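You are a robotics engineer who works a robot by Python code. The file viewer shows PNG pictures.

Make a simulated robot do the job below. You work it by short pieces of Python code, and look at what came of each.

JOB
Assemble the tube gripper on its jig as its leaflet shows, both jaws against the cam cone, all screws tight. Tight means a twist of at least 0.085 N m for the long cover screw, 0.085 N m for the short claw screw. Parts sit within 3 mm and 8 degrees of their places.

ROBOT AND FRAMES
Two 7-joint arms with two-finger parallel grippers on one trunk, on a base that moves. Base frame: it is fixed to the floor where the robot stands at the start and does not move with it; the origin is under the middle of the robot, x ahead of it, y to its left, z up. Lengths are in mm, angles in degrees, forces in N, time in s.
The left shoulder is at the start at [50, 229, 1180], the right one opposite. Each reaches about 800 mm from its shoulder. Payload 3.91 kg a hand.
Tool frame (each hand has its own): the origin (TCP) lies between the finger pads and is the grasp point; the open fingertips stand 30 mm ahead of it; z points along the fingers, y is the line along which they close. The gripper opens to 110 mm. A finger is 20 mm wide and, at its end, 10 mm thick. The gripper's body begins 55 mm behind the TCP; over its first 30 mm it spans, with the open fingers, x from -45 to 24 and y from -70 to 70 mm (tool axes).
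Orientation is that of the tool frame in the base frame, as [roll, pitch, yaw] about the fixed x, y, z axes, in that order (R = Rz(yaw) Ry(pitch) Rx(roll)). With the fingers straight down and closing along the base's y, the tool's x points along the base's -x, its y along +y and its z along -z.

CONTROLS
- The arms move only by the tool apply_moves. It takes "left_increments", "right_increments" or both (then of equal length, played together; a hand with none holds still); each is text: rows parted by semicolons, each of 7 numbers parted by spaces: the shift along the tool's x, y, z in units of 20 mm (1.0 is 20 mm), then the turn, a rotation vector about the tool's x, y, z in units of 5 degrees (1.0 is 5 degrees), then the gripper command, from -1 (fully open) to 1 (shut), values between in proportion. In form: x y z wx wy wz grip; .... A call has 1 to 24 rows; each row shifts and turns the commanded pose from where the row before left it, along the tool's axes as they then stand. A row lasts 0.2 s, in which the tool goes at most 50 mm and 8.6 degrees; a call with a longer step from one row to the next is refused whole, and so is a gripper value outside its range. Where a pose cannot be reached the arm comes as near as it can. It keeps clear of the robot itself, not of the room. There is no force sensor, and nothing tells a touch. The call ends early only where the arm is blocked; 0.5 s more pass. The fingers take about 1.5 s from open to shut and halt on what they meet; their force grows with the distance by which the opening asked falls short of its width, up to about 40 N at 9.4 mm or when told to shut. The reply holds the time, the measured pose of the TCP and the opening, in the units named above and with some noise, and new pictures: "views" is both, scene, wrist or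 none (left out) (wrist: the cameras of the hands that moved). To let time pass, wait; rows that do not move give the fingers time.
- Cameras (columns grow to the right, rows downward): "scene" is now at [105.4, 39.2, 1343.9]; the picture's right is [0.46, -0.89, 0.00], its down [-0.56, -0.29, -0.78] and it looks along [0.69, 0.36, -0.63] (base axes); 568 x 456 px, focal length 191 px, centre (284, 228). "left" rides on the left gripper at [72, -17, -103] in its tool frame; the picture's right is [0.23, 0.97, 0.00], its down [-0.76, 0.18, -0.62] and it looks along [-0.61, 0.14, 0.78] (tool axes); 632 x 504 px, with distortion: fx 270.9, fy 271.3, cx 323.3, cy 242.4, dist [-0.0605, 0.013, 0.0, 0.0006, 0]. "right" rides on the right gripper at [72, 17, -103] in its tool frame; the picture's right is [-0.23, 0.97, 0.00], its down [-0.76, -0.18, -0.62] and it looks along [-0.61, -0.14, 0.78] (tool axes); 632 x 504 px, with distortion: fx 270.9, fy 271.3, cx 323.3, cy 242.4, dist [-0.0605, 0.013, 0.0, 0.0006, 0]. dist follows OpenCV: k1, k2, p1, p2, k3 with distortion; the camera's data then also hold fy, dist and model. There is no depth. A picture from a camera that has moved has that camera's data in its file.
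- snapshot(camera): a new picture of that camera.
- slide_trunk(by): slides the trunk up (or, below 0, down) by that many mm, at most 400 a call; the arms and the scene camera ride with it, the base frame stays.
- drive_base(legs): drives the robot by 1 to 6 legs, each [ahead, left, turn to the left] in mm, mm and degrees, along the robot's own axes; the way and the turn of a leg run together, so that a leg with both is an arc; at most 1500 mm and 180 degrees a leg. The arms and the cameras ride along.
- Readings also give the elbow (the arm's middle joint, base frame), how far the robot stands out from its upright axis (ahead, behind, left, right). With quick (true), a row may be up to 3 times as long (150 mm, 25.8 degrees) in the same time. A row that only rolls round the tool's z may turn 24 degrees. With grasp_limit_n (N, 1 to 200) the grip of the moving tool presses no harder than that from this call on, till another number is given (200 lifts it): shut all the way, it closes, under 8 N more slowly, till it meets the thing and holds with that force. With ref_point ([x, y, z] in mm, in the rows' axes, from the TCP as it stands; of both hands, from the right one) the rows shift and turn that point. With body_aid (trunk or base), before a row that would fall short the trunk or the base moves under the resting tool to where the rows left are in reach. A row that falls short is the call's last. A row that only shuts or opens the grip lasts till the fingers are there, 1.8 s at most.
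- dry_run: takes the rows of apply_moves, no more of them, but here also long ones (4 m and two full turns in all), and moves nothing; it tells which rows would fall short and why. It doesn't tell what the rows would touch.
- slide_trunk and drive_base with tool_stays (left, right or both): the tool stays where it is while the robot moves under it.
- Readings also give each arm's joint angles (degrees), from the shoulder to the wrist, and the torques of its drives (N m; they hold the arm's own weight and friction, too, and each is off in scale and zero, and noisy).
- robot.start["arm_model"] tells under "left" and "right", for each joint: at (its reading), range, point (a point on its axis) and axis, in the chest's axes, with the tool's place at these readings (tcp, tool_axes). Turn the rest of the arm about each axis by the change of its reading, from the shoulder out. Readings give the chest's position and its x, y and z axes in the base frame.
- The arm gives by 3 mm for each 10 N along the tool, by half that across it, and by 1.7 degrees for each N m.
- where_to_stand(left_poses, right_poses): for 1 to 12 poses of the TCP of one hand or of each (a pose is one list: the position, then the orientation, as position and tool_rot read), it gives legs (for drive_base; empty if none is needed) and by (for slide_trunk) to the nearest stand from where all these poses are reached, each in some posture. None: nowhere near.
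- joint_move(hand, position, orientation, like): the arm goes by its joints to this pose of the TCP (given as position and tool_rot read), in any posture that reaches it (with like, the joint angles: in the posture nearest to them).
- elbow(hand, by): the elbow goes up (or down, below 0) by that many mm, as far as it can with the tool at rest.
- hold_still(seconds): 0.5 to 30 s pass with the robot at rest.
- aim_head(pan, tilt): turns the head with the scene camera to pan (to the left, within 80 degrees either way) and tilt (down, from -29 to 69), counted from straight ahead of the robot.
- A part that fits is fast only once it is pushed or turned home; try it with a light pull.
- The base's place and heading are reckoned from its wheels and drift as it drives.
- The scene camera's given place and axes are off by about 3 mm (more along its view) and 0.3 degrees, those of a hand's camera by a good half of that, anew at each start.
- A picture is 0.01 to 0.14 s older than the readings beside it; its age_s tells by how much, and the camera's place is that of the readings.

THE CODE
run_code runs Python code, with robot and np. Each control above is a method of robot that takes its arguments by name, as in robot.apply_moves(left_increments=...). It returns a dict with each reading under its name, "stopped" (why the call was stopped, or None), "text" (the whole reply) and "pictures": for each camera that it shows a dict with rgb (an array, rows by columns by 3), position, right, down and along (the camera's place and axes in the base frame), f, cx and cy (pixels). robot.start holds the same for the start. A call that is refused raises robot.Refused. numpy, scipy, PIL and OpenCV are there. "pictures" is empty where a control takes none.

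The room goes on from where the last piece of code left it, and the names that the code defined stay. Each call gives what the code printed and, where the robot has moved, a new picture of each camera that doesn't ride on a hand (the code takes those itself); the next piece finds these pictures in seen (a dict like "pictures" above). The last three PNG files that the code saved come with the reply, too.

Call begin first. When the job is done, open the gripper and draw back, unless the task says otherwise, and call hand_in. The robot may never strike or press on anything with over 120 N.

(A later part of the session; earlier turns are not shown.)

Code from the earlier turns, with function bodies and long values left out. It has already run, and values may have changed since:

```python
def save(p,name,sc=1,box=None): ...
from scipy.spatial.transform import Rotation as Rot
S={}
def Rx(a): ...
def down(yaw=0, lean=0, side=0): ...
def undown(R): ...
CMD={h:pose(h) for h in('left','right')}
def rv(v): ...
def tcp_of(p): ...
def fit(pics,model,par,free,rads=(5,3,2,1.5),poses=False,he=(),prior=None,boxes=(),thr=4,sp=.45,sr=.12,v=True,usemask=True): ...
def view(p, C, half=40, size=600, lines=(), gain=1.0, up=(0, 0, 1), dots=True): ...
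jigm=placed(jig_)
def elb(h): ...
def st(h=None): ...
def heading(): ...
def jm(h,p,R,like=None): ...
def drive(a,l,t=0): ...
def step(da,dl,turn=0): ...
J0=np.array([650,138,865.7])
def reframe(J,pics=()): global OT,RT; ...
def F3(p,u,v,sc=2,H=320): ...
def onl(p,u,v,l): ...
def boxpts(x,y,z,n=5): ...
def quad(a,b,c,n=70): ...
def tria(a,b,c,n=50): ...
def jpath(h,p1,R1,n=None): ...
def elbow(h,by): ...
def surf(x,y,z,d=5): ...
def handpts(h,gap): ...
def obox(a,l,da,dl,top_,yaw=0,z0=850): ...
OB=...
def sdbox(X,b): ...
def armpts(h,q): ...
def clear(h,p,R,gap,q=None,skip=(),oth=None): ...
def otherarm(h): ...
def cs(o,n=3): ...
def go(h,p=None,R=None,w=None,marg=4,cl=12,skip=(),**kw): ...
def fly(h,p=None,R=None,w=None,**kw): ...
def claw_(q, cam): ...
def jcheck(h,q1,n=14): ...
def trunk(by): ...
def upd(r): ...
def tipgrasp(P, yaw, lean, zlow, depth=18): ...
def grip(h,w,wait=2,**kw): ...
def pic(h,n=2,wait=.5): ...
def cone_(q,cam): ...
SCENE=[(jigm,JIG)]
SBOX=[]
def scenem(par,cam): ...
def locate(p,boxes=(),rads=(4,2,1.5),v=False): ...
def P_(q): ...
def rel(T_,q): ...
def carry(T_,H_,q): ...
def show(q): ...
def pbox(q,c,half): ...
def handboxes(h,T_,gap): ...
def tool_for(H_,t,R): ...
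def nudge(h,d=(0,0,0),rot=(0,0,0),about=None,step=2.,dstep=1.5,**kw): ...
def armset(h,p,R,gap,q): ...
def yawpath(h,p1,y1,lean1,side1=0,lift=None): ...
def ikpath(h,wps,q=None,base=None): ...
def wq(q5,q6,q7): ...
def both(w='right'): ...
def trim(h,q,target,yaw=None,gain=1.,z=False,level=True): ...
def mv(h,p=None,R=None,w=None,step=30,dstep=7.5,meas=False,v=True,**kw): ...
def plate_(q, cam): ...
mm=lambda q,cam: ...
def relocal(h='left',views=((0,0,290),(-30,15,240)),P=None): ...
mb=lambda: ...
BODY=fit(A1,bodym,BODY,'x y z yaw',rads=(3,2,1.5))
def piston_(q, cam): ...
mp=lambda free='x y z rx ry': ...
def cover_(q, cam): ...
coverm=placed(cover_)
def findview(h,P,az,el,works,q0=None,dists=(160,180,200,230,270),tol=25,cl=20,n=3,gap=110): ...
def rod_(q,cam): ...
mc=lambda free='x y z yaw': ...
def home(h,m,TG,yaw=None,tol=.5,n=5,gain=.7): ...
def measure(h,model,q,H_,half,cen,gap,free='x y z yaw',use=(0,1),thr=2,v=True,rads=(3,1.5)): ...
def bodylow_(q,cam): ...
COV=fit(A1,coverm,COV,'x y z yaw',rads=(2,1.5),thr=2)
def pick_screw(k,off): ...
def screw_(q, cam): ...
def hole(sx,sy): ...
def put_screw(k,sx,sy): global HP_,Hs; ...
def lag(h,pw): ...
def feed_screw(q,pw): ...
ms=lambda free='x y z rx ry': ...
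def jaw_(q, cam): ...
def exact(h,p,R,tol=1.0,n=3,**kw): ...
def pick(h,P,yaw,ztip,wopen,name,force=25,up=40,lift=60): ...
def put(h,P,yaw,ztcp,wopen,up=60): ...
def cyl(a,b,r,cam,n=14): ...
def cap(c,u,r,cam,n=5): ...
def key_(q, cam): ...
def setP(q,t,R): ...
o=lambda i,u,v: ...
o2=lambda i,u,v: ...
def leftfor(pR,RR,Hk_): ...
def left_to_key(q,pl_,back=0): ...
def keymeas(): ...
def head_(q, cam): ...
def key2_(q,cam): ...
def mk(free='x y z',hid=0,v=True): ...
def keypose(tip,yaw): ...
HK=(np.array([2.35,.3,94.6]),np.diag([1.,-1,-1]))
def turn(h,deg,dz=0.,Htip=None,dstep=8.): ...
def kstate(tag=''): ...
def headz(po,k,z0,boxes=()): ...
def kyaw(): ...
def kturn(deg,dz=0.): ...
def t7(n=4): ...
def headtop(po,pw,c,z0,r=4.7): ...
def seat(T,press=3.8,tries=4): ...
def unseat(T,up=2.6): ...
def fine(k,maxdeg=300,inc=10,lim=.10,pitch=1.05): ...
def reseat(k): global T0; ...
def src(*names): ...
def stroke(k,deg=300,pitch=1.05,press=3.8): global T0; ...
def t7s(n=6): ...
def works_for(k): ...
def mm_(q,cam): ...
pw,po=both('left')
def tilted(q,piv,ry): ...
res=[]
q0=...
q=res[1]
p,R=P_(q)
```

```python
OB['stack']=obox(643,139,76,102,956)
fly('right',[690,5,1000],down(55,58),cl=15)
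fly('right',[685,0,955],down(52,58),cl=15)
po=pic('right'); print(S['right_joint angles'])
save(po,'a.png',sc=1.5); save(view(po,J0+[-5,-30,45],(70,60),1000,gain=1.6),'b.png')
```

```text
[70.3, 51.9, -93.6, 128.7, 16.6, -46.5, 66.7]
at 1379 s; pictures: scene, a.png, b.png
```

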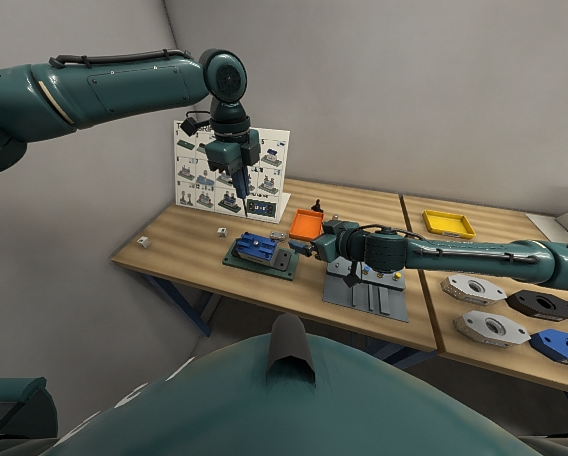

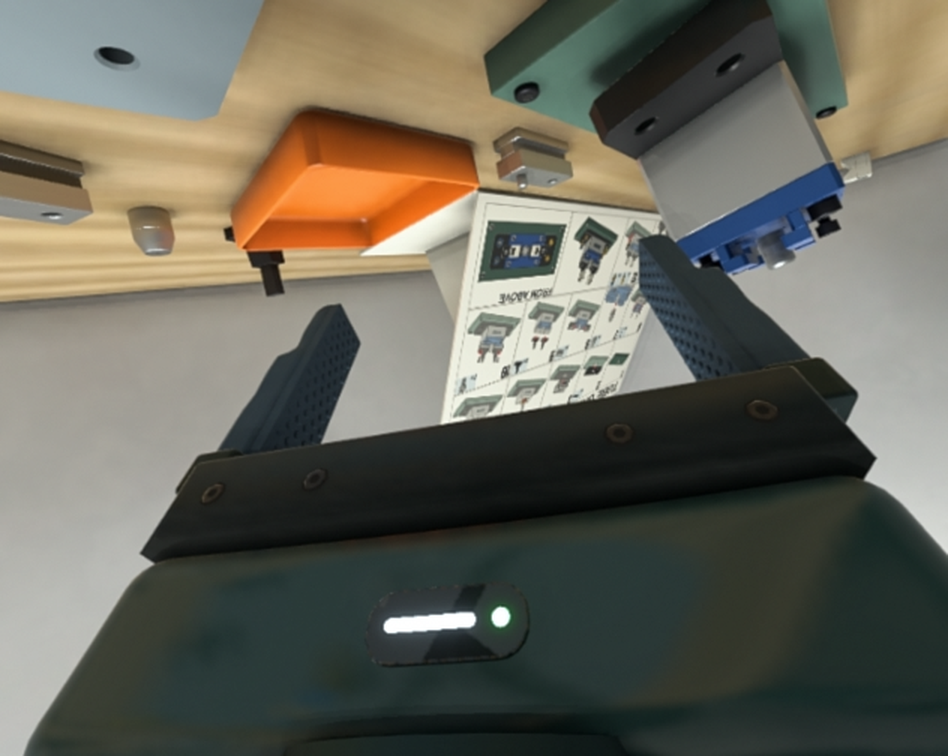

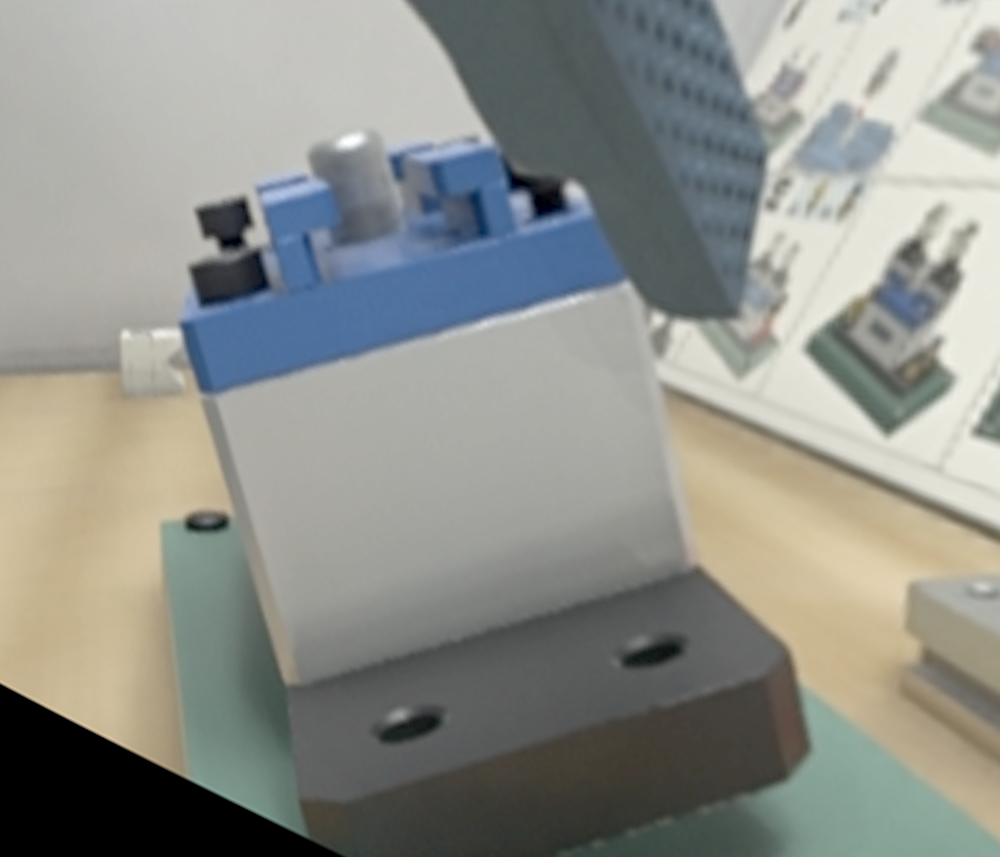

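```python
f=jigm; 
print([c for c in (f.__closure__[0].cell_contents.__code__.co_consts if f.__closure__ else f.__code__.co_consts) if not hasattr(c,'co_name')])
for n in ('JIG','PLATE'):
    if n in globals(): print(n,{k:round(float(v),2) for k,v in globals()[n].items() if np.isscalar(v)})
def ispic(x): return isinstance(x,dict) and 'rgb' in x
names=[]
for k_,v in list(globals().items()):
    if ispic(v): names.append((k_,1))
    elif isinstance(v,(list,tuple)) and len(v) and ispic(v[0]): names.append((k_,len(v)))
print(names)
import os; print(sorted(os.listdir('.')))
```

```text
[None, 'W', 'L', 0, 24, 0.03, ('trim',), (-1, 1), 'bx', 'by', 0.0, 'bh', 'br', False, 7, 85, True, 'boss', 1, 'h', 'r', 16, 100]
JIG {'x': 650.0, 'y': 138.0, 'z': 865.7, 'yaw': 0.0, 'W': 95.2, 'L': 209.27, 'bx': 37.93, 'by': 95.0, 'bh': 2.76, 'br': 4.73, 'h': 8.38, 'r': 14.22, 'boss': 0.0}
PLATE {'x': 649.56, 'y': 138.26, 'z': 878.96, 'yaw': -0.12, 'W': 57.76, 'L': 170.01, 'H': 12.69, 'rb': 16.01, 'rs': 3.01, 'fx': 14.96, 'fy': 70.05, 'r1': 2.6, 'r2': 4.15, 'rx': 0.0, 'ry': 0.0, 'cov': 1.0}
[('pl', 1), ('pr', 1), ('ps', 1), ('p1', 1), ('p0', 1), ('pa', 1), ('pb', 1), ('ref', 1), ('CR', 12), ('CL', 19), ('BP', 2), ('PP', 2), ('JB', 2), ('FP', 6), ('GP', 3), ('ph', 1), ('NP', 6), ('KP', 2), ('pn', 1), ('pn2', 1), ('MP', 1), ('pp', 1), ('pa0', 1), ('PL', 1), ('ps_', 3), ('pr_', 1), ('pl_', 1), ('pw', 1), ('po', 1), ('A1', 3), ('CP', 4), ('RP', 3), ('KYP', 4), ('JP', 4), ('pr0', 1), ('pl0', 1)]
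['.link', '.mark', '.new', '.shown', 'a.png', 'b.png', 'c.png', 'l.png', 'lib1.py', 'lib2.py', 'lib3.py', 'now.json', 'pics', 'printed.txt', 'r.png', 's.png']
at 1379 s; pictures: none, as the robot has not moved
```

```python
ims=[]
for nm in ('FP','GP','CL','CR','BP','PP','NP'):
    for i,p in enumerate(globals()[nm][:3]):
        try: ims.append(np.array(view(p,J0+[0,0,5],(110,110),300)))
        except Exception as e: ims.append(np.zeros((300,300,3),np.uint8))
while len(ims)%5: ims.append(np.zeros((300,300,3),np.uint8))
save(np.vstack([np.hstack(ims[i:i+5]) for i in range(0,len(ims),5)]),'a.png')
print(os.listdir('pics')[:10],len(os.listdir('pics')))
```

```text
['2166_left.png', '2219_left.json', '1630_right.json', '1335_left.png', '136_right.png', '1919_left.json', '3056_right.png', '001_scene.png', '1906_left.json', '371_right.json'] 2670
at 1379 s; pictures: a.png
```

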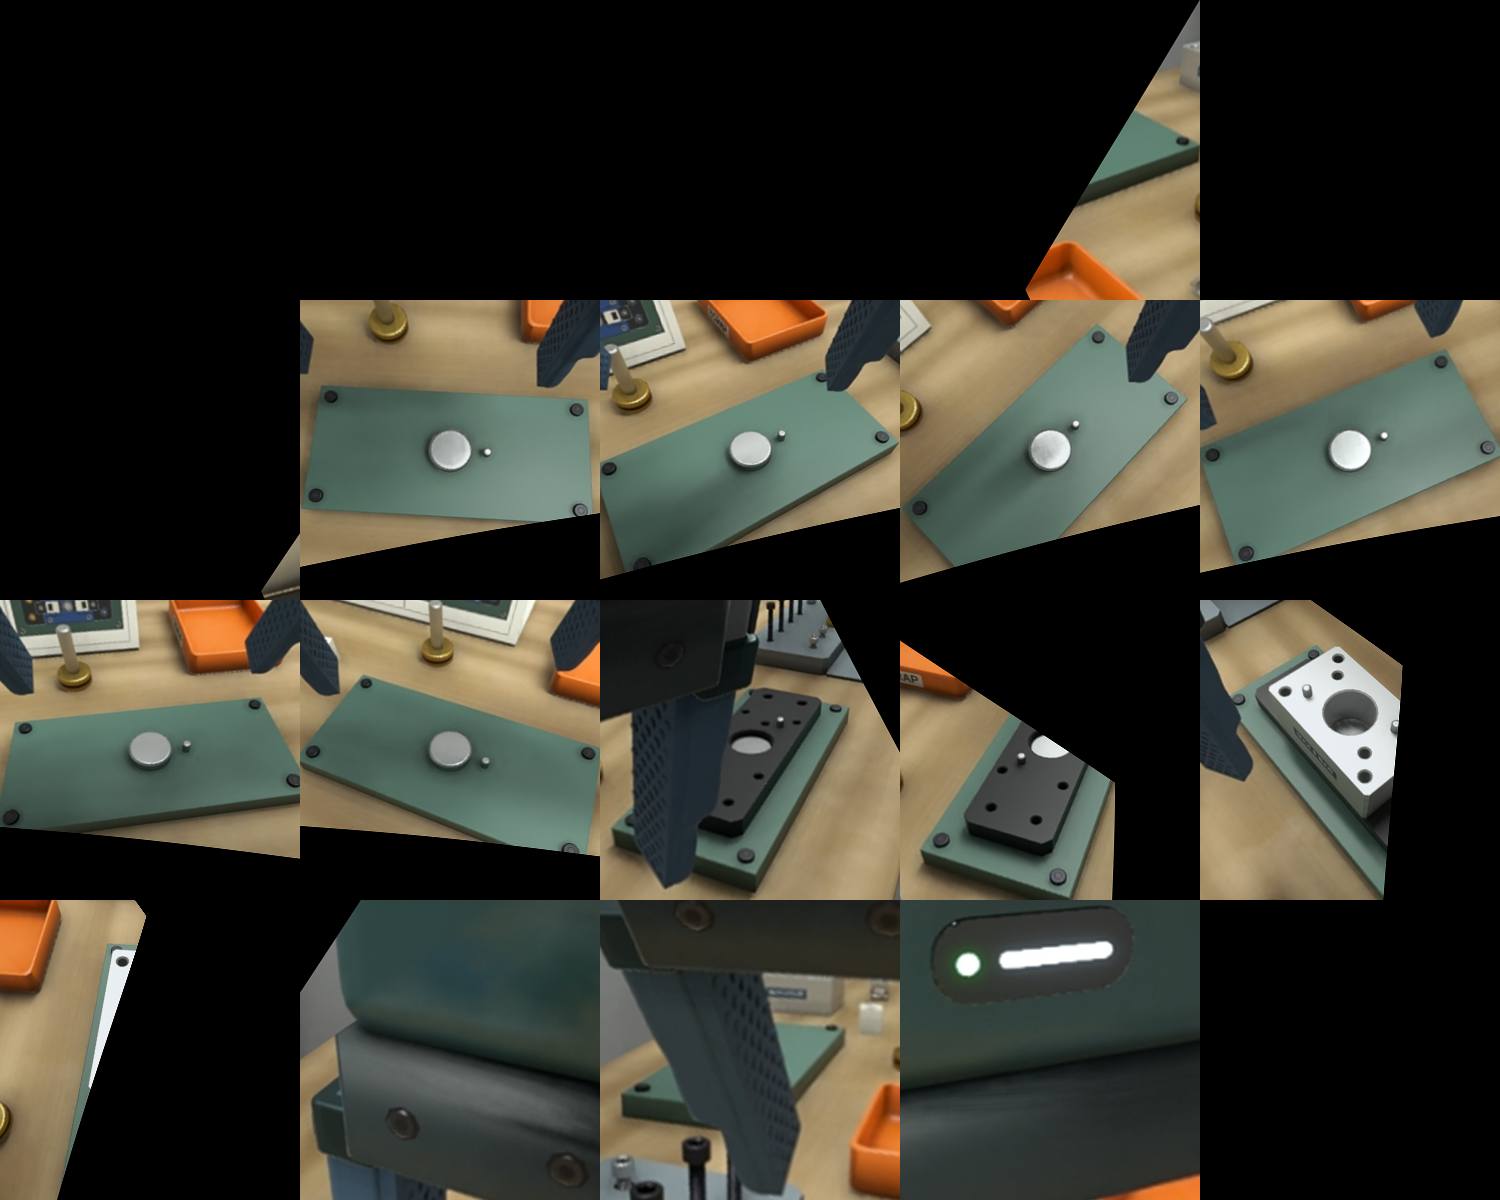

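```python
if 'handpts0' not in globals(): handpts0=handpts
HELD={'left':{},'right':{}}
def handpts(h,gap):
    d=dict(handpts0(h,gap)); d.update(HELD[h]); return d
kp=np.array([HK[0]-[0,0,s] for s in np.arange(0,96,3.)]+[HK[0]+[s,0,-91] for s in np.arange(0,36,3.)])
HELD['left']={'key':kp}
print(CMD['left'][0],undown(CMD['left'][1]),S['left_joint angles'])
# right-hand grasp pose on the tilted body
A0=np.array([649.56,138.26,866.0])
qc=res[2]; pc,Rc=P_(qc); pa=pc+Rc@(A0-P_(dict(COV))[0]); print('assembly origin',pa.round(1))
Rg=Rc@down(90); pg=pa+Rc@[0,0,45]
for d in (90,0):
    p_=pg+Rc@[0,0,d]; qq=ikpath('right',[(np.array([680,20,1010.]),down(70,30)),(p_,Rg)]); print(p_.round(),qq[-1].round() if isinstance(qq[-1],np.ndarray) else qq)
V=findview('left',[645,150,885],-70,15,[(pg,Rg,80),(A0+[0,0,60],down(90),60)],tol=25,n=6,gap=5,dists=(160,180,200,230,270))
```

```text
[ 669.4   177.4  1085.11] [-99.96  -0.1   -0.07] [108.1, 26.3, -95.9, 88.0, 106.2, -93.2, -54.2]
assembly origin [648.9 140.  874.2]
[ 616.  143. 1005.] (array([ 106.49,   -2.4 , -103.65,   89.46,   93.67,  -81.01,   19.57]), np.float64(20.59999373525594))
[638. 141. 918.] (array([  96.91,   -3.22, -110.36,   85.27,   85.15,  -74.39,   19.05]), np.float64(19.776597676138294))
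score 170 [677. 251. 944.] [-47.  59.] (180, 90) 200 az -70 el 15 [ 69.  62. -86. 103. 119. -26. -50.] upper-leftwall 28
score 182 [698. 242. 944.] [-59.  59.] (180, 90) 200 az -82.5 el 15 [ 67.  54. -81.  90. 130. -42. -68.] fing-stack 29
score 185 [682. 243. 953.] [-45.  48.] (180, 90) 200 az -70 el 25 [ 80.  58. -94. 104. 101. -34. -26.] body-other arm 26
score 189 [676. 291. 938.] [-40.  53.] (130, 110) 230 az -70 el 15 [ 75.  65. -92. 103. 108. -27. -35.] key-pad2 21
score 195 [553. 234. 963.] [-105.   64.] (500, 130) 230 az -70 el 15 [ 71.  58. -86.  92. 144. -81. -99.] fing-other arm 21
score 195 [667. 279. 952.] [-47.  59.] (180, 90) 230 az -70 el 15 [ 69.  66. -86. 102. 126. -30. -57.] upper-leftwall 22
at 1379 s; pictures: none, as the robot has not moved
```

```python
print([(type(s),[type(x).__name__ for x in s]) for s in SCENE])
for s in SCENE: print([n for n in ('jigm','platem','bodym','bodylowm','coverm','rodm') if globals()[n] is s[0]],{k:round(float(v),2) for k,v in s[1].items() if np.isscalar(v)})
txt=''.join(open(f).read() for f in ('lib1.py','lib2.py','lib3.py'))
import re
def lsrc(n):
    m=re.findall(r'^def %s\(.*?(?=^\S)'%n,txt+'\n#',flags=re.S|re.M); print(m[-1] if m else n+' not in libs')
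for n in ('fit','locate','placed','P_','setP','scenem','handboxes','trim','rel','carry','tool_for','pbox','grip','nudge','mv','view'): lsrc(n)
```

```text
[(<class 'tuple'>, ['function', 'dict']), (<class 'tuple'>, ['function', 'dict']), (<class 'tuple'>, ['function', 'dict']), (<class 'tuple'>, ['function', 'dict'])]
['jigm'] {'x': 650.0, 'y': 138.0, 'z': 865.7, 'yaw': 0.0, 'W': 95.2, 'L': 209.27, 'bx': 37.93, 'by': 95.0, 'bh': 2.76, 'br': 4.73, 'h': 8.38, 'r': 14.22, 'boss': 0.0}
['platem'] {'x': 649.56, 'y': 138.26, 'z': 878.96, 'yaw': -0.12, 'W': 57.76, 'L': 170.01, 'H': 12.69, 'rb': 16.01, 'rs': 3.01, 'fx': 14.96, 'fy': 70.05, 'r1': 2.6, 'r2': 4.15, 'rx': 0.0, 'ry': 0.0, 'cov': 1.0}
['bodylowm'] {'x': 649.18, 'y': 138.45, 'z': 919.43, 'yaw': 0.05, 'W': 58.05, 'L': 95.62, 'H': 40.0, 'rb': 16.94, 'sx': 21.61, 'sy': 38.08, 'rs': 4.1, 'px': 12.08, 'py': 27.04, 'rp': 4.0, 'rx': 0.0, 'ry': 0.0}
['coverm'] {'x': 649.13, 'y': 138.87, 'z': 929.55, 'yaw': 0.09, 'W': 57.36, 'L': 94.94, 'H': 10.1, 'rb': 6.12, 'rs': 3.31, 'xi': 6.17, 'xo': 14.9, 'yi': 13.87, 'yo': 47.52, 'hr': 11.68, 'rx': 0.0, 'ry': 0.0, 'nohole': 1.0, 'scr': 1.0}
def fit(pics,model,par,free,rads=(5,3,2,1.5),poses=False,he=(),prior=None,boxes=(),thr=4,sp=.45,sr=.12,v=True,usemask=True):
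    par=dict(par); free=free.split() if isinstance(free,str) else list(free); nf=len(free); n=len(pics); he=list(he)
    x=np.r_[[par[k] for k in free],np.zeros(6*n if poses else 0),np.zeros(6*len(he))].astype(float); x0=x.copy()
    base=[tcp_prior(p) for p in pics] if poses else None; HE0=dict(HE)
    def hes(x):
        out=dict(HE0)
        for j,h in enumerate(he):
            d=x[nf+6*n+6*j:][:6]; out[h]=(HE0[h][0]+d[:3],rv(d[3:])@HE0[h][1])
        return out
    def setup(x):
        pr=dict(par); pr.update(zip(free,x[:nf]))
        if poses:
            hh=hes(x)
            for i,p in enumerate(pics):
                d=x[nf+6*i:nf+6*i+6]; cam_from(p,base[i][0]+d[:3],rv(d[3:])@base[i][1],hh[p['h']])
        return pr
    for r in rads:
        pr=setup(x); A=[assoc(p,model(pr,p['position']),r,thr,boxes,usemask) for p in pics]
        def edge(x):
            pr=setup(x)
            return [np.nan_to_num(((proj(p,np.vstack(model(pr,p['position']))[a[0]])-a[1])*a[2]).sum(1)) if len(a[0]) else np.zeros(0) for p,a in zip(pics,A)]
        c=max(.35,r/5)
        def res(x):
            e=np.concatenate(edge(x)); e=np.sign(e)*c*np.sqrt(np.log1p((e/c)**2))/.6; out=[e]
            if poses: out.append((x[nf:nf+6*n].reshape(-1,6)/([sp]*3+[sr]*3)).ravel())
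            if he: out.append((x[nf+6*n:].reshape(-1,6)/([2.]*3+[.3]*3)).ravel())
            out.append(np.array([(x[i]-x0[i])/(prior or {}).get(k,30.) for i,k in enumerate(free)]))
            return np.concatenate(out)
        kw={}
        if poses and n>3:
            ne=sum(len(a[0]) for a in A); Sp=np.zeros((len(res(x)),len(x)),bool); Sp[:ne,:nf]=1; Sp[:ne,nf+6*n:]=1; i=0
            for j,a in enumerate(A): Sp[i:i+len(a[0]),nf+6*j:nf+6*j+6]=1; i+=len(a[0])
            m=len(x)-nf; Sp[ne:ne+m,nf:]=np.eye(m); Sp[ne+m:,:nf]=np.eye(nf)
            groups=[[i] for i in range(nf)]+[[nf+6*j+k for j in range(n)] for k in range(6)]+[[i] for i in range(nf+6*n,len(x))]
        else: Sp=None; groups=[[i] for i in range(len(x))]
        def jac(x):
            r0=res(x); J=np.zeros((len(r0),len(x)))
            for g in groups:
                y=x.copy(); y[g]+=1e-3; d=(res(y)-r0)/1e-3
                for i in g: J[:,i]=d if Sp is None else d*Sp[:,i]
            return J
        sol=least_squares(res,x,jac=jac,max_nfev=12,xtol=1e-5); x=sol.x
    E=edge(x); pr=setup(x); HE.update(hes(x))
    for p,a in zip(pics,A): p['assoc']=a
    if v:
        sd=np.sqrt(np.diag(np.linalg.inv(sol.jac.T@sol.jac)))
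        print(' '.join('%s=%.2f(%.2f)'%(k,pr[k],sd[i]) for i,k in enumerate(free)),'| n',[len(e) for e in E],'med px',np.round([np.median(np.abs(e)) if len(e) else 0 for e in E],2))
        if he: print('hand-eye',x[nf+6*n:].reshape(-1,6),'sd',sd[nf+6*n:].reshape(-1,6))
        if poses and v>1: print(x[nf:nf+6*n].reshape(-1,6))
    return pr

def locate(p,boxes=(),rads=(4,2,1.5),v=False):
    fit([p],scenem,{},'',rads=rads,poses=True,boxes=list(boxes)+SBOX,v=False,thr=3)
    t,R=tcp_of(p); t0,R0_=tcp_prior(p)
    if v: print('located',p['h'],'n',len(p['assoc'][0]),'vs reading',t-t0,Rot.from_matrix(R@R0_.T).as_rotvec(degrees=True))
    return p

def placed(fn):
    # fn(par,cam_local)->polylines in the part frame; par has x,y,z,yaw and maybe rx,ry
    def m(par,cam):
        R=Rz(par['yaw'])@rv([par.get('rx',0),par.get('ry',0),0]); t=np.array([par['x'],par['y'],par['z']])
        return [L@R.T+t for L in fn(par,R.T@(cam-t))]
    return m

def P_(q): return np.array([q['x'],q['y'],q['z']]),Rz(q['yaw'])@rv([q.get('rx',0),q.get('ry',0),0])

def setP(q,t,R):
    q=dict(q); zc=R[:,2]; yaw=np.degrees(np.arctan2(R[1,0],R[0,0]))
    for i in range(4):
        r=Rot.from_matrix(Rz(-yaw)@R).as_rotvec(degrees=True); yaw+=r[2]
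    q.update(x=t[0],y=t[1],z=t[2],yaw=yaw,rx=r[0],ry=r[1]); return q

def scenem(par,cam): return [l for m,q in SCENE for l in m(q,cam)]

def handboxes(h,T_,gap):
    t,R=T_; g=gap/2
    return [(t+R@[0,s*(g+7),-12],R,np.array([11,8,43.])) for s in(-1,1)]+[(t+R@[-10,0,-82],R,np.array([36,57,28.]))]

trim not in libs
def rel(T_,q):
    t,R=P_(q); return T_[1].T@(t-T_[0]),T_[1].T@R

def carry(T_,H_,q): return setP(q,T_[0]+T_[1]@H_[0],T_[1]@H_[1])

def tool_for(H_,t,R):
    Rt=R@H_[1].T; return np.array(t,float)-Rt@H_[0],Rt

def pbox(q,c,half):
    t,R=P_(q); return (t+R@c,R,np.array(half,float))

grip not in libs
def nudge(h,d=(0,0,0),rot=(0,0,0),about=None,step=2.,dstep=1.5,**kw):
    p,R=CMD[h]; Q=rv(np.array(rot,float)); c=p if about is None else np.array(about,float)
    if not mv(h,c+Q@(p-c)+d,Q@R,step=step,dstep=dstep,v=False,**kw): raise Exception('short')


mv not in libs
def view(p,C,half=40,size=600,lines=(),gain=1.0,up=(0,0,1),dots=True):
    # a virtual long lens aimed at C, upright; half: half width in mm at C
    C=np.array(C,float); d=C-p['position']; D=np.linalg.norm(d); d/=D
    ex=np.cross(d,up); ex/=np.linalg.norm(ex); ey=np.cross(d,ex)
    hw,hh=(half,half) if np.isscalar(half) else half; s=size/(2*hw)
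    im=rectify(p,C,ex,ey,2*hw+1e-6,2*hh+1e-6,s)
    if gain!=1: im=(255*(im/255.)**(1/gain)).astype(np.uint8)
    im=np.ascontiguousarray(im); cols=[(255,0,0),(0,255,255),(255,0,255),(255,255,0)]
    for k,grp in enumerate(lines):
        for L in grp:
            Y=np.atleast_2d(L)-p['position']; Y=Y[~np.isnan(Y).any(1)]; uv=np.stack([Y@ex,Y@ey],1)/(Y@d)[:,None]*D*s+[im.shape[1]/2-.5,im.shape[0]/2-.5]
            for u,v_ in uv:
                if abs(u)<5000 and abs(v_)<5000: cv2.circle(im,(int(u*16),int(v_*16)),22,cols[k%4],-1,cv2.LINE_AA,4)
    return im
at 1379 s; pictures: none, as the robot has not moved
```

```python
SCENE0=list(SCENE); SBOX0=list(SBOX)
A0=np.array([649.56,138.26,866.27]); ASM0=dict(x=A0[0],y=A0[1],z=A0[2],yaw=0.,rx=0.,ry=0.)
def amove(q,T_):
    p,R=P_(q); return p+R@(T_[0]-A0),R@T_[1]
def asmm(q,cam): return [l for m,q0 in SCENE0[1:] for l in m(setP(q0,*amove(q,P_(q0))),cam)]
def asmboxes(q): return [amove(q,b)+(b[2],) for b in SBOX0]
ASM=setP(ASM0,pc+Rc@(A0-P_(COV)[0]),Rc); print(show(ASM))
SCENE[:]=SCENE0[:1]; SBOX[:]=asmboxes(ASM)
AP=[pic('right')]
fly('right',[690,0,1010],down(60,45),cl=15)
AP.append(pic('right'))
for p_,x_ in (([660,215,1070],(-90,15)),([680,260,1010],(-60,35)),([682,243,965],(-45,48))):
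    try: fly('left',p_,down(*x_),cl=15); AP.append(pic('left')); print(S['left_joint angles'])
    except Exception as e: print('X',e); break
for p in AP: locate(p,v=True)
ASM=fit(AP,asmm,ASM,'x y z yaw rx ry',rads=(5,3,2,1.5),thr=2,boxes=SBOX); SBOX[:]=asmboxes(ASM)
save(np.hstack([np.array(view(p,J0+[-5,0,35],(75,75),500,lines=asmm(ASM,p['position']),gain=1.4)) for p in AP[-3:]]),'a.png')
save(np.array(view(AP[-1],J0+[0,20,20],(70,50),1000,gain=1.8)),'b.png')
```

```text
x 648.85 y 140.01 z 874.41 yaw -3.60 rx -0.24 ry -13.95
[102.0, 38.8, -92.0, 90.7, 111.6, -86.8, -53.2]
X too close at 0.20 of the way: key-stack 13
located right n 70 vs reading [ 1.4  -0.95 -0.27] [-0.11 -0.19 -0.13]
located right n 55 vs reading [ 1.59 -0.89 -0.06] [-0.15 -0.3  -0.09]
located left n 79 vs reading [ 0.4  -0.48  0.29] [-0.12 -0.11 -0.03]
x=648.96(0.11) y=137.55(0.17) z=872.91(0.06) yaw=-4.10(0.08) rx=-0.96(0.08) ry=-13.67(0.09) | n [176, 195, 155] med px [0.46 0.5  0.38]
at 1384 s; pictures: scene, a.png, b.png
```

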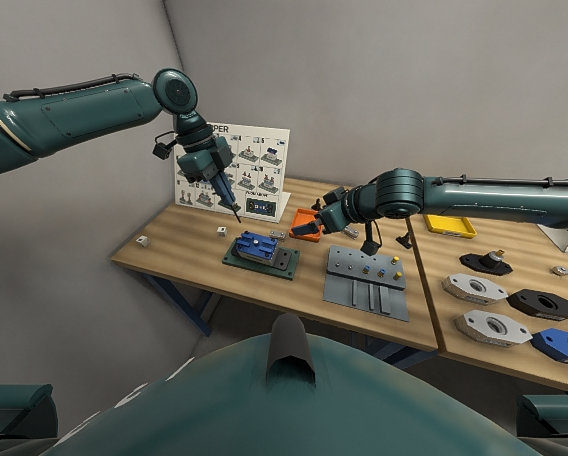

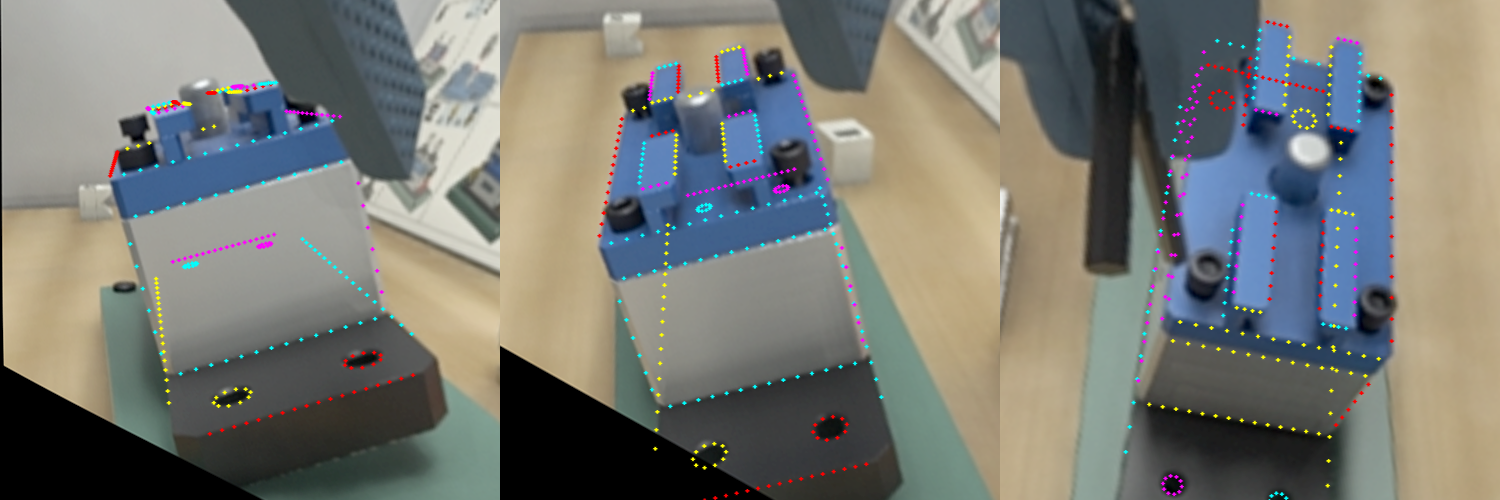

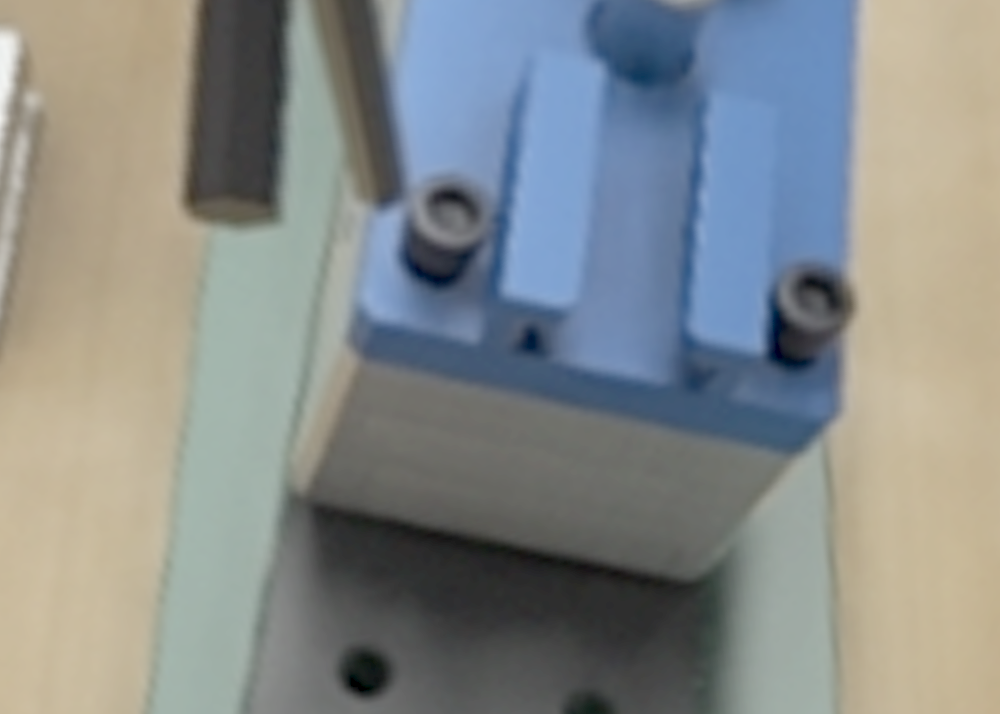

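```python
fly('left',[680,265,1070],down(-60,30),cl=15)
fly('left',[682,262,960],down(-45,50),cl=15); print(S['left_joint angles'])
pa,Ra=P_(ASM); Rg=Ra@down(90); pg=pa+Ra@[0,0,48]
for wp in ([(np.array([680,20,1020.]),down(75,30)),(np.array([640,90,1020.]),down(86,10)),(pg+Ra@[0,0,85],Rg),(pg,Rg)],):
    for i in range(1,5):
        q,e=ikpath('right',wp[:i]); print(wp[i-1][0].round(),q.round(),round(e),cs(clear('right',*wp[i-1],85,q,('stack',),otherarm('right'))))
po=pic('left'); locate(po,v=True); save(po,'a.png')
```

```text
[80.1, 60.7, -93.5, 102.4, 108.2, -33.5, -33.6]
[ 680.   20. 1020.] [ 102.   41. -101.  115.   89.  -54.   16.] 29 fing-other arm 180, body-other arm 197, neck-other arm 260
[ 640.   90. 1020.] [ 105.   17. -101.   98.  102.  -72.    9.] 29 body-other arm 120, fing-other arm 134, neck-other arm 168
[ 618.  142. 1002.] [ 109.   -3. -107.   89.   97.  -79.   19.] 20 body-other arm 55, fing-other arm 86, neck-other arm 95
[638. 139. 920.] [ 101.   -4. -114.   85.   90.  -72.   19.] 19 body-stack 11, fing-jig 11, fing-boss 15
located left n 61 vs reading [ 0.62 -0.39  0.27] [ 0.1  -0.12  0.07]
at 1387 s; pictures: scene, a.png
```

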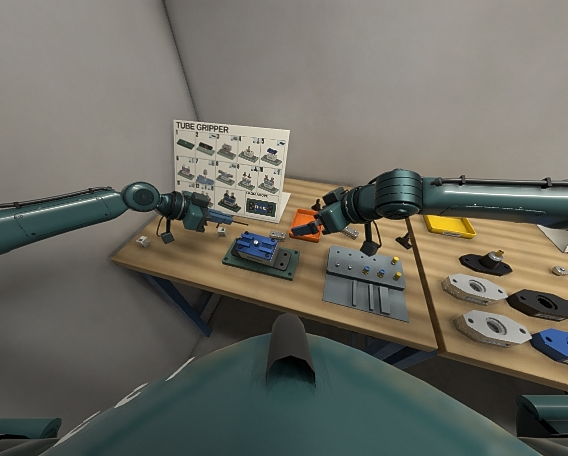

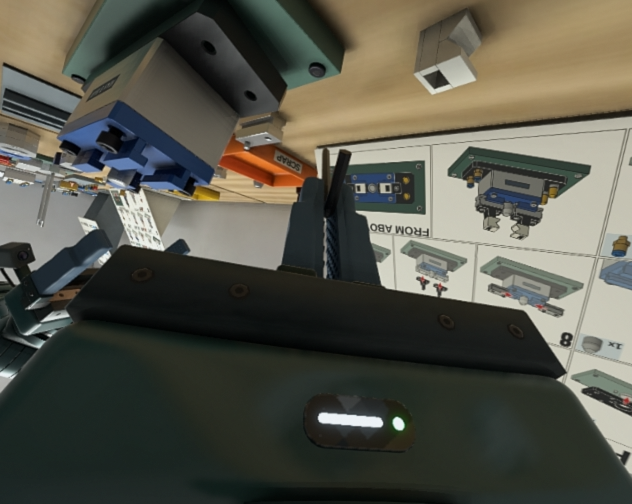

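```python
pg=pa+Ra@[0,0,47]
fly('right',[680,20,1020.],down(75,30),cl=15)
fly('right',[640,90,1020.],down(86,10),w=84,cl=15)
fly('right',pg+Ra@[0,0,85],Rg,cl=15)
fly('right',pg+Ra@[0,0,35],Rg,cl=8,skip=('stack',),step=8)
pw,po=both('right'); locate(pw,v=True); locate(po,v=True)
q=fit([pw,po],asmm,ASM,'x y z yaw rx ry',rads=(3,2,1.5),thr=2,boxes=SBOX+handboxes('right',tcp_of(pw),84))
print('in tool',rel(tcp_of(pw),q)[0].round(2),Rot.from_matrix(rel(tcp_of(pw),q)[1]@(Rg.T@Ra).T).as_rotvec(degrees=True).round(1),S['right_finger_gap'])
save(pw,'a.png'); save(po,'b.png')
```

```text
located right n 44 vs reading [ 1.85 -1.11  0.21] [-0.2  -0.22  0.03]
located left n 60 vs reading [ 0.55 -0.29  0.3 ] [ 0.09 -0.11  0.07]
x=649.26(0.08) y=138.49(0.06) z=873.81(0.05) yaw=-4.22(0.06) rx=0.35(0.05) ry=-14.24(0.07) | n [189, 271] med px [0.28 0.4 ]
in tool [-2.44  1.95 82.24] [ 0.1 -1.3  0.1] 84.4
at 1396 s; pictures: scene, a.png, b.png
```

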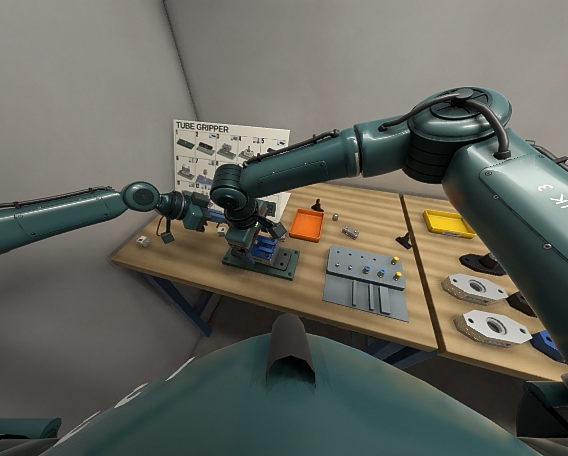

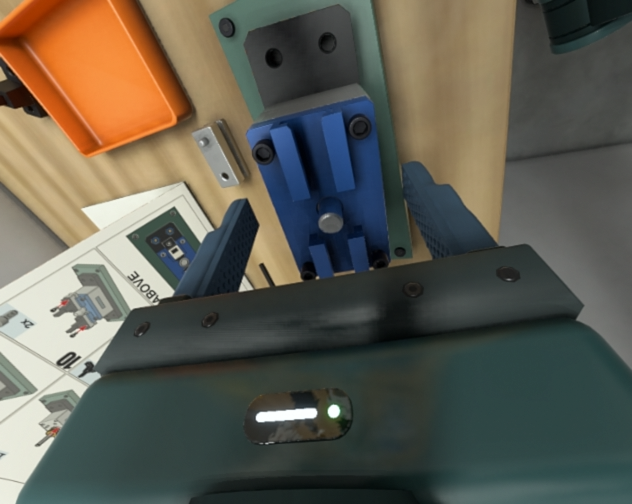

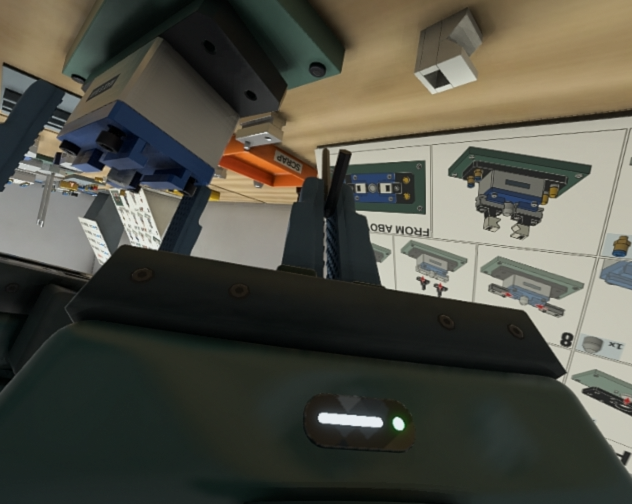

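```python
ASM=q; SBOX[:]=asmboxes(ASM); pa,Ra=P_(ASM); Rg=Ra@down(90); pg=pa+Ra@[0,0,47]
t,R=tcp_of(pw)
d=pg-t; rot=Rot.from_matrix(Rg@R.T).as_rotvec(degrees=True); print(d,rot)
nudge('right',d-Ra[:,2]*(d@Ra[:,2]),rot); nudge('right',Ra[:,2]*(d@Ra[:,2]),step=5)
def chk():
    pw,po=both('right'); hb=handboxes('right',tcp_of(pw),S['right_finger_gap']); locate(pw); locate(po,hb)
    q=fit([pw,po],asmm,ASM,'x y z yaw rx ry',rads=(3,2,1.5),thr=2,boxes=SBOX+handboxes('right',tcp_of(pw),S['right_finger_gap'])[:2])
    H=rel(tcp_of(pw),q); print('in tool',H[0].round(2),Rot.from_matrix(H[1]@down(90)).as_rotvec(degrees=True).round(1),S['right_finger_gap'],'tcp-cmd',(tcp_of(pw)[0]-CMD['right'][0]).round(1)); return q,H,pw,po
q,H,pw,po=chk()
ymid=(H[0]+H[1]@[0,0,35])[1]; print('offset at pads',ymid)
if abs(ymid)>.5: nudge('right',tcp_of(pw)[1][:,1]*ymid*.8); q,H,pw,po=chk()
save(pw,'a.png'); save(po,'b.png')
```

```text
[  6.66   0.28 -34.71] [ 1.29 -0.21  0.19]
x=649.06(0.07) y=138.94(0.09) z=874.01(0.05) yaw=-4.17(0.06) rx=0.24(0.06) ry=-14.22(0.06) | n [144, 275] med px [0.43 0.48]
in tool [ 1.46  0.47 45.01] [ 0.  -0.1 -0. ] 84.4 tcp-cmd [ 2.2  0.5 -0.1]
offset at pads 0.49436022363790477
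at 1399 s; pictures: scene, a.png, b.png
```

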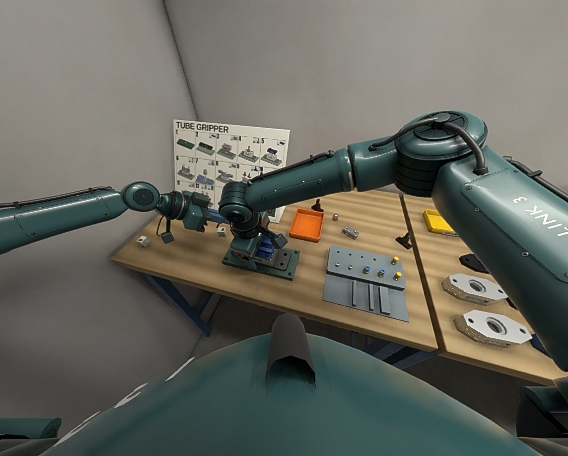

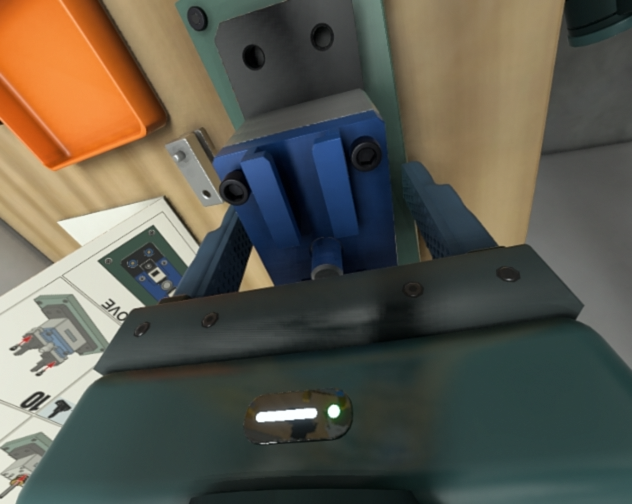

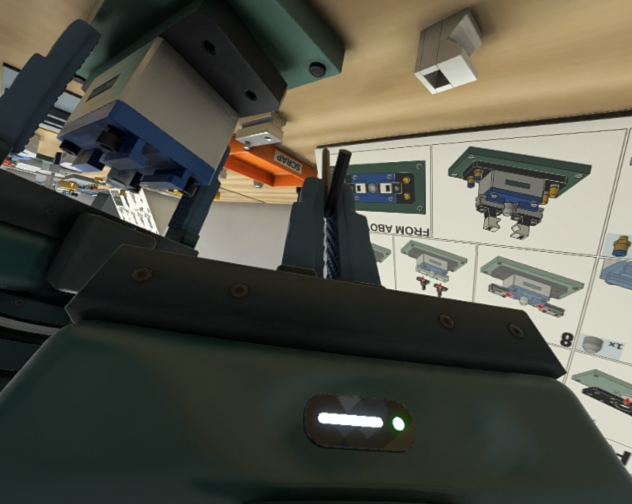

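```python
ASM=q
grip('right',64,grasp_limit_n=200); grip('right',54); grip('right',0)
q,H,pw,po=chk(); HA=H; ASM=q
def masm(free='x y z yaw rx ry'):
    global ASM,HA
    pw,po=both('right'); q=carry(tcp_of(pw),HA,ASM); SBOX[:]=asmboxes(q); hb=handboxes('right',tcp_of(pw),58); locate(pw); locate(po,hb)
    q=carry(tcp_of(pw),HA,ASM)
    q=fit([pw,po],asmm,q,free,rads=(3,2,1.5),thr=2,boxes=SBOX+handboxes('right',tcp_of(pw),58)[:2],v=False); ASM=q
    H=rel(tcp_of(pw),q); print(show(q),'| in tool',H[0].round(1),Rot.from_matrix(H[1]@down(90)).as_rotvec(degrees=True).round(1),'tcp-cmd',(tcp_of(pw)[0]-CMD['right'][0]).round(1),'gap',S['right_finger_gap']); return q,pw,po
nudge('right',[0,0,2.5],step=1); q,pw,po=masm()
```

```text
x=649.05(0.08) y=138.55(0.06) z=873.94(0.05) yaw=-4.33(0.06) rx=0.28(0.05) ry=-13.64(0.08) | n [130, 229] med px [0.39 0.41]
in tool [ 0.62  0.27 45.12] [-0.2 -0.2  0.2] 58.2 tcp-cmd [ 2.2 -0.7 -0.1]
x 648.98 y 138.59 z 873.91 yaw -4.25 rx 0.28 ry -13.66 | in tool [ 0.6  0.4 45.2] [-0.3 -0.2  0.1] tcp-cmd [ 2.1 -0.7 -2.5] gap 58.2
at 1404 s; pictures: scene
```

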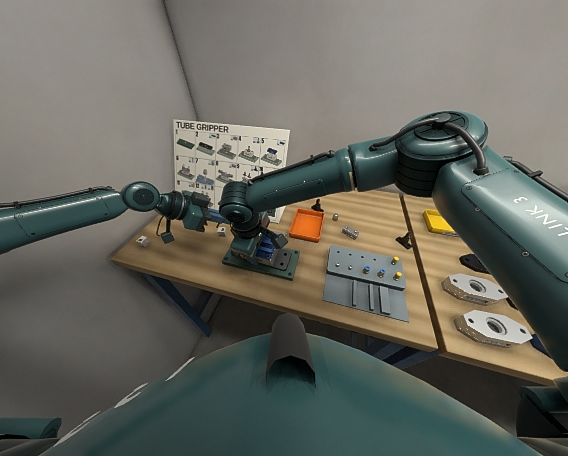

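```python
for i in range(3):
    nudge('right',[0,0,1.5],step=1); q,pw,po=masm()
    if q['z']>875: break
save(np.array(view(po,J0+[0,20,20],(80,55),1000,gain=1.8)),'a.png')
```

```text
x 649.21 y 138.48 z 873.75 yaw -4.24 rx 0.26 ry -13.55 | in tool [ 0.6  0.4 45.4] [-0.3 -0.2  0. ] tcp-cmd [ 2.5 -0.8 -3.9] gap 58.2
x 648.66 y 139.08 z 874.93 yaw -4.49 rx -0.02 ry -13.57 | in tool [ 0.6  0.2 46. ] [-0.3 -0.   0.3] tcp-cmd [ 1.6 -0.  -3.7] gap 58.2
x 649.30 y 141.90 z 876.81 yaw -3.98 rx 0.50 ry -13.74 | in tool [ 0.5  0.3 44.8] [-0.1 -0.4 -0.1] tcp-cmd [ 2.6  2.5 -4.5] gap 58.2
at 1407 s; pictures: scene, a.png
```

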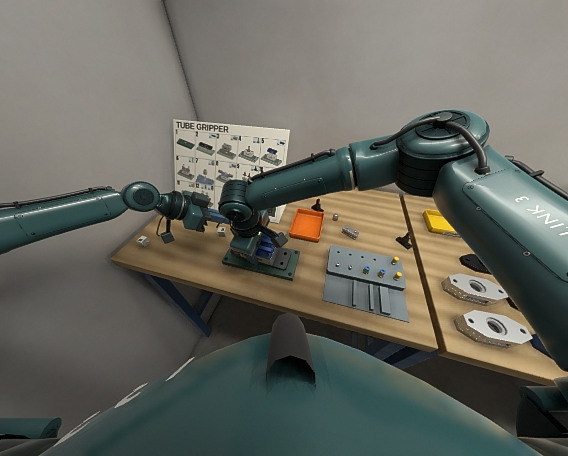

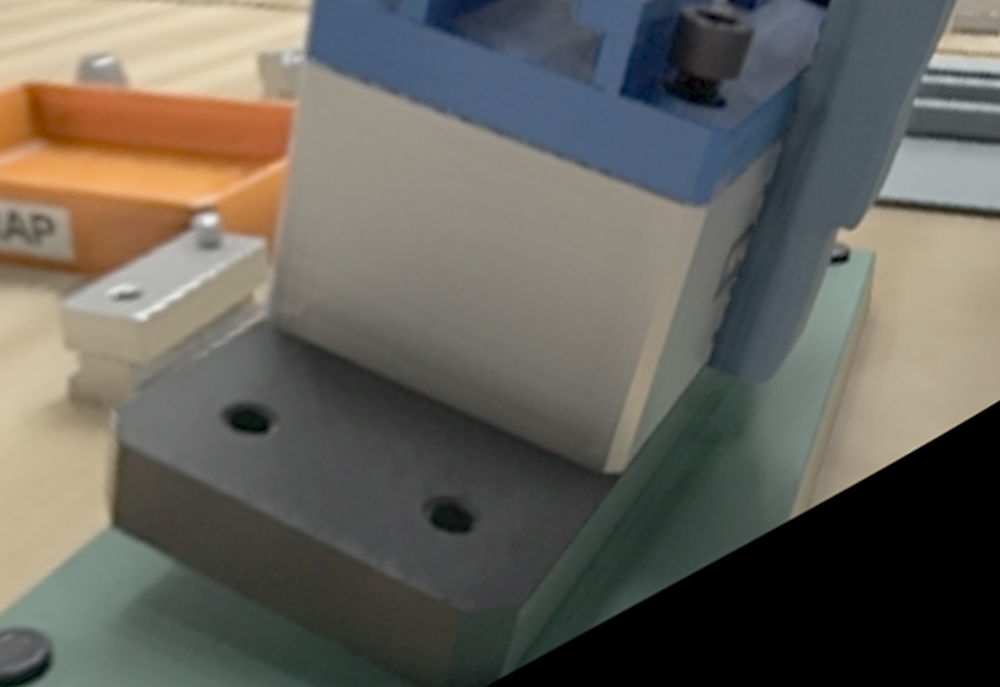

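```python
p,R=P_(q); rot=Rot.from_matrix(R.T).as_rotvec(degrees=True)
nudge('right',[0,0,1.5],step=1)
ab=CMD['right'][0]+CMD['right'][1]@HA[0]
nudge('right',np.r_[(A0-p)[:2]*.7,0],rot,about=ab,step=1.5,dstep=1.5)
q,pw,po=masm()
for i in range(5):
    p,R=P_(q); rot=Rot.from_matrix(R.T).as_rotvec(degrees=True)
    if np.linalg.norm((A0-p)[:2])<.6 and np.abs(rot).max()<.5: break
    nudge('right',np.r_[(A0-p)[:2]*.7,0],rot*.8,about=CMD['right'][0]+CMD['right'][1]@HA[0]); q,pw,po=masm()
save(np.array(view(po,J0+[0,20,20],(80,55),800,gain=1.8)),'a.png')
```

```text
x 650.03 y 136.13 z 881.83 yaw -0.05 rx -0.01 ry -0.23 | in tool [ 0.7  0.4 45.1] [-0.3 -0.1  0.1] tcp-cmd [ 2.8 -0.8 -0.6] gap 58.2
x 649.87 y 138.81 z 881.91 yaw 0.12 rx 0.00 ry -0.29 | in tool [ 0.7  0.4 44.9] [-0.2 -0.2 -0.1] tcp-cmd [ 2.8  0.5 -0.8] gap 58.2
x 649.26 y 138.15 z 882.92 yaw 0.12 rx -0.21 ry 0.24 | in tool [ 0.7  0.4 44.7] [-0.2 -0.2 -0.1] tcp-cmd [2.6 0.4 0.1] gap 58.2
at 1413 s; pictures: scene, a.png
```

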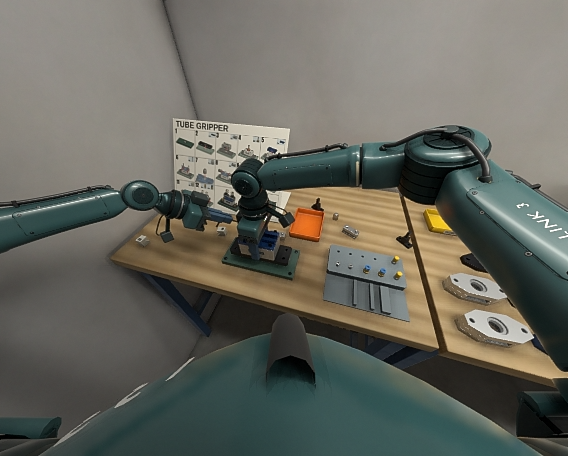

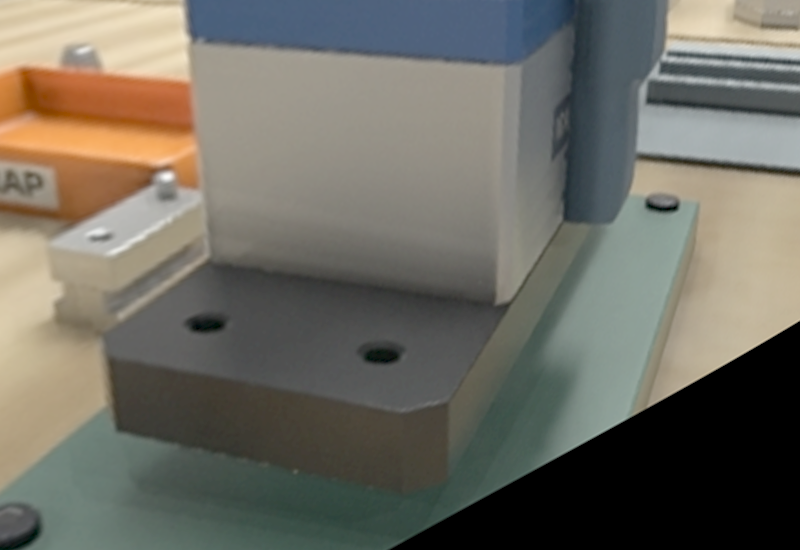

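```python
def centre(tol=.6,n=4):
    global q,pw,po
    for i in range(n):
        p,R=P_(q); rot=Rot.from_matrix(R.T).as_rotvec(degrees=True)
        if np.linalg.norm((A0-p)[:2])<tol and np.abs(rot).max()<.6: break
        nudge('right',np.r_[(A0-p)[:2]*.7,0],rot*.7,about=CMD['right'][0]+CMD['right'][1]@HA[0]); q,pw,po=masm()
nudge('right',[0,0,-6.5],step=1.5); q,pw,po=masm(); centre()
for i in range(5):
    z0=q['z']; nudge('right',[0,0,-3],step=1); q,pw,po=masm()
    if q['z']>z0-.5 or q['z']<866.9: break
save(np.array(view(po,J0+[0,20,20],(80,55),800,gain=1.8)),'a.png')
```

```text
x 645.76 y 137.95 z 876.47 yaw -0.48 rx 0.20 ry 0.31 | in tool [ 0.6 -0.  44.1] [-0.  -0.5  0.3] tcp-cmd [-1.1 -0.1 -0.5] gap 58.2
x 651.04 y 138.07 z 876.59 yaw 0.14 rx -0.02 ry -0.14 | in tool [ 0.7  0.4 44.9] [-0.2 -0.1 -0.2] tcp-cmd [ 1.7 -0.2  0.4] gap 58.2
x 649.52 y 138.83 z 876.71 yaw 0.16 rx -0.04 ry -0.13 | in tool [ 0.7  0.5 44.9] [-0.3 -0.1 -0.1] tcp-cmd [1.1 0.5 0.5] gap 58.2
x 649.50 y 139.13 z 874.21 yaw 0.20 rx 0.05 ry -0.11 | in tool [ 0.7  0.4 44.8] [-0.2 -0.1 -0.2] tcp-cmd [1.1 0.7 1. ] gap 58.2
x 649.48 y 138.79 z 869.38 yaw 0.04 rx 0.21 ry -0.02 | in tool [ 0.7  0.3 45.1] [-0.2 -0.1 -0. ] tcp-cmd [ 1.1  0.2 -0.6] gap 58.2
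x 649.46 y 138.92 z 867.93 yaw 0.05 rx -0.12 ry 0.17 | in tool [ 0.8  0.4 45.2] [-0.2  0.  -0.2] tcp-cmd [1.3 0.5 1. ] gap 58.2
x 647.93 y 140.41 z 867.27 yaw -0.51 rx 0.29 ry 0.02 | in tool [ 0.8 -0.1 44.9] [-0.  -0.1  0.4] tcp-cmd [-0.7  1.7  3.1] gap 58.2
x 649.40 y 140.43 z 867.26 yaw 0.16 rx 0.36 ry 0.01 | in tool [ 0.7  0.4 45. ] [-0.2 -0.2 -0.1] tcp-cmd [1.1 1.7 6.2] gap 58.2
at 1424 s; pictures: scene, a.png
```

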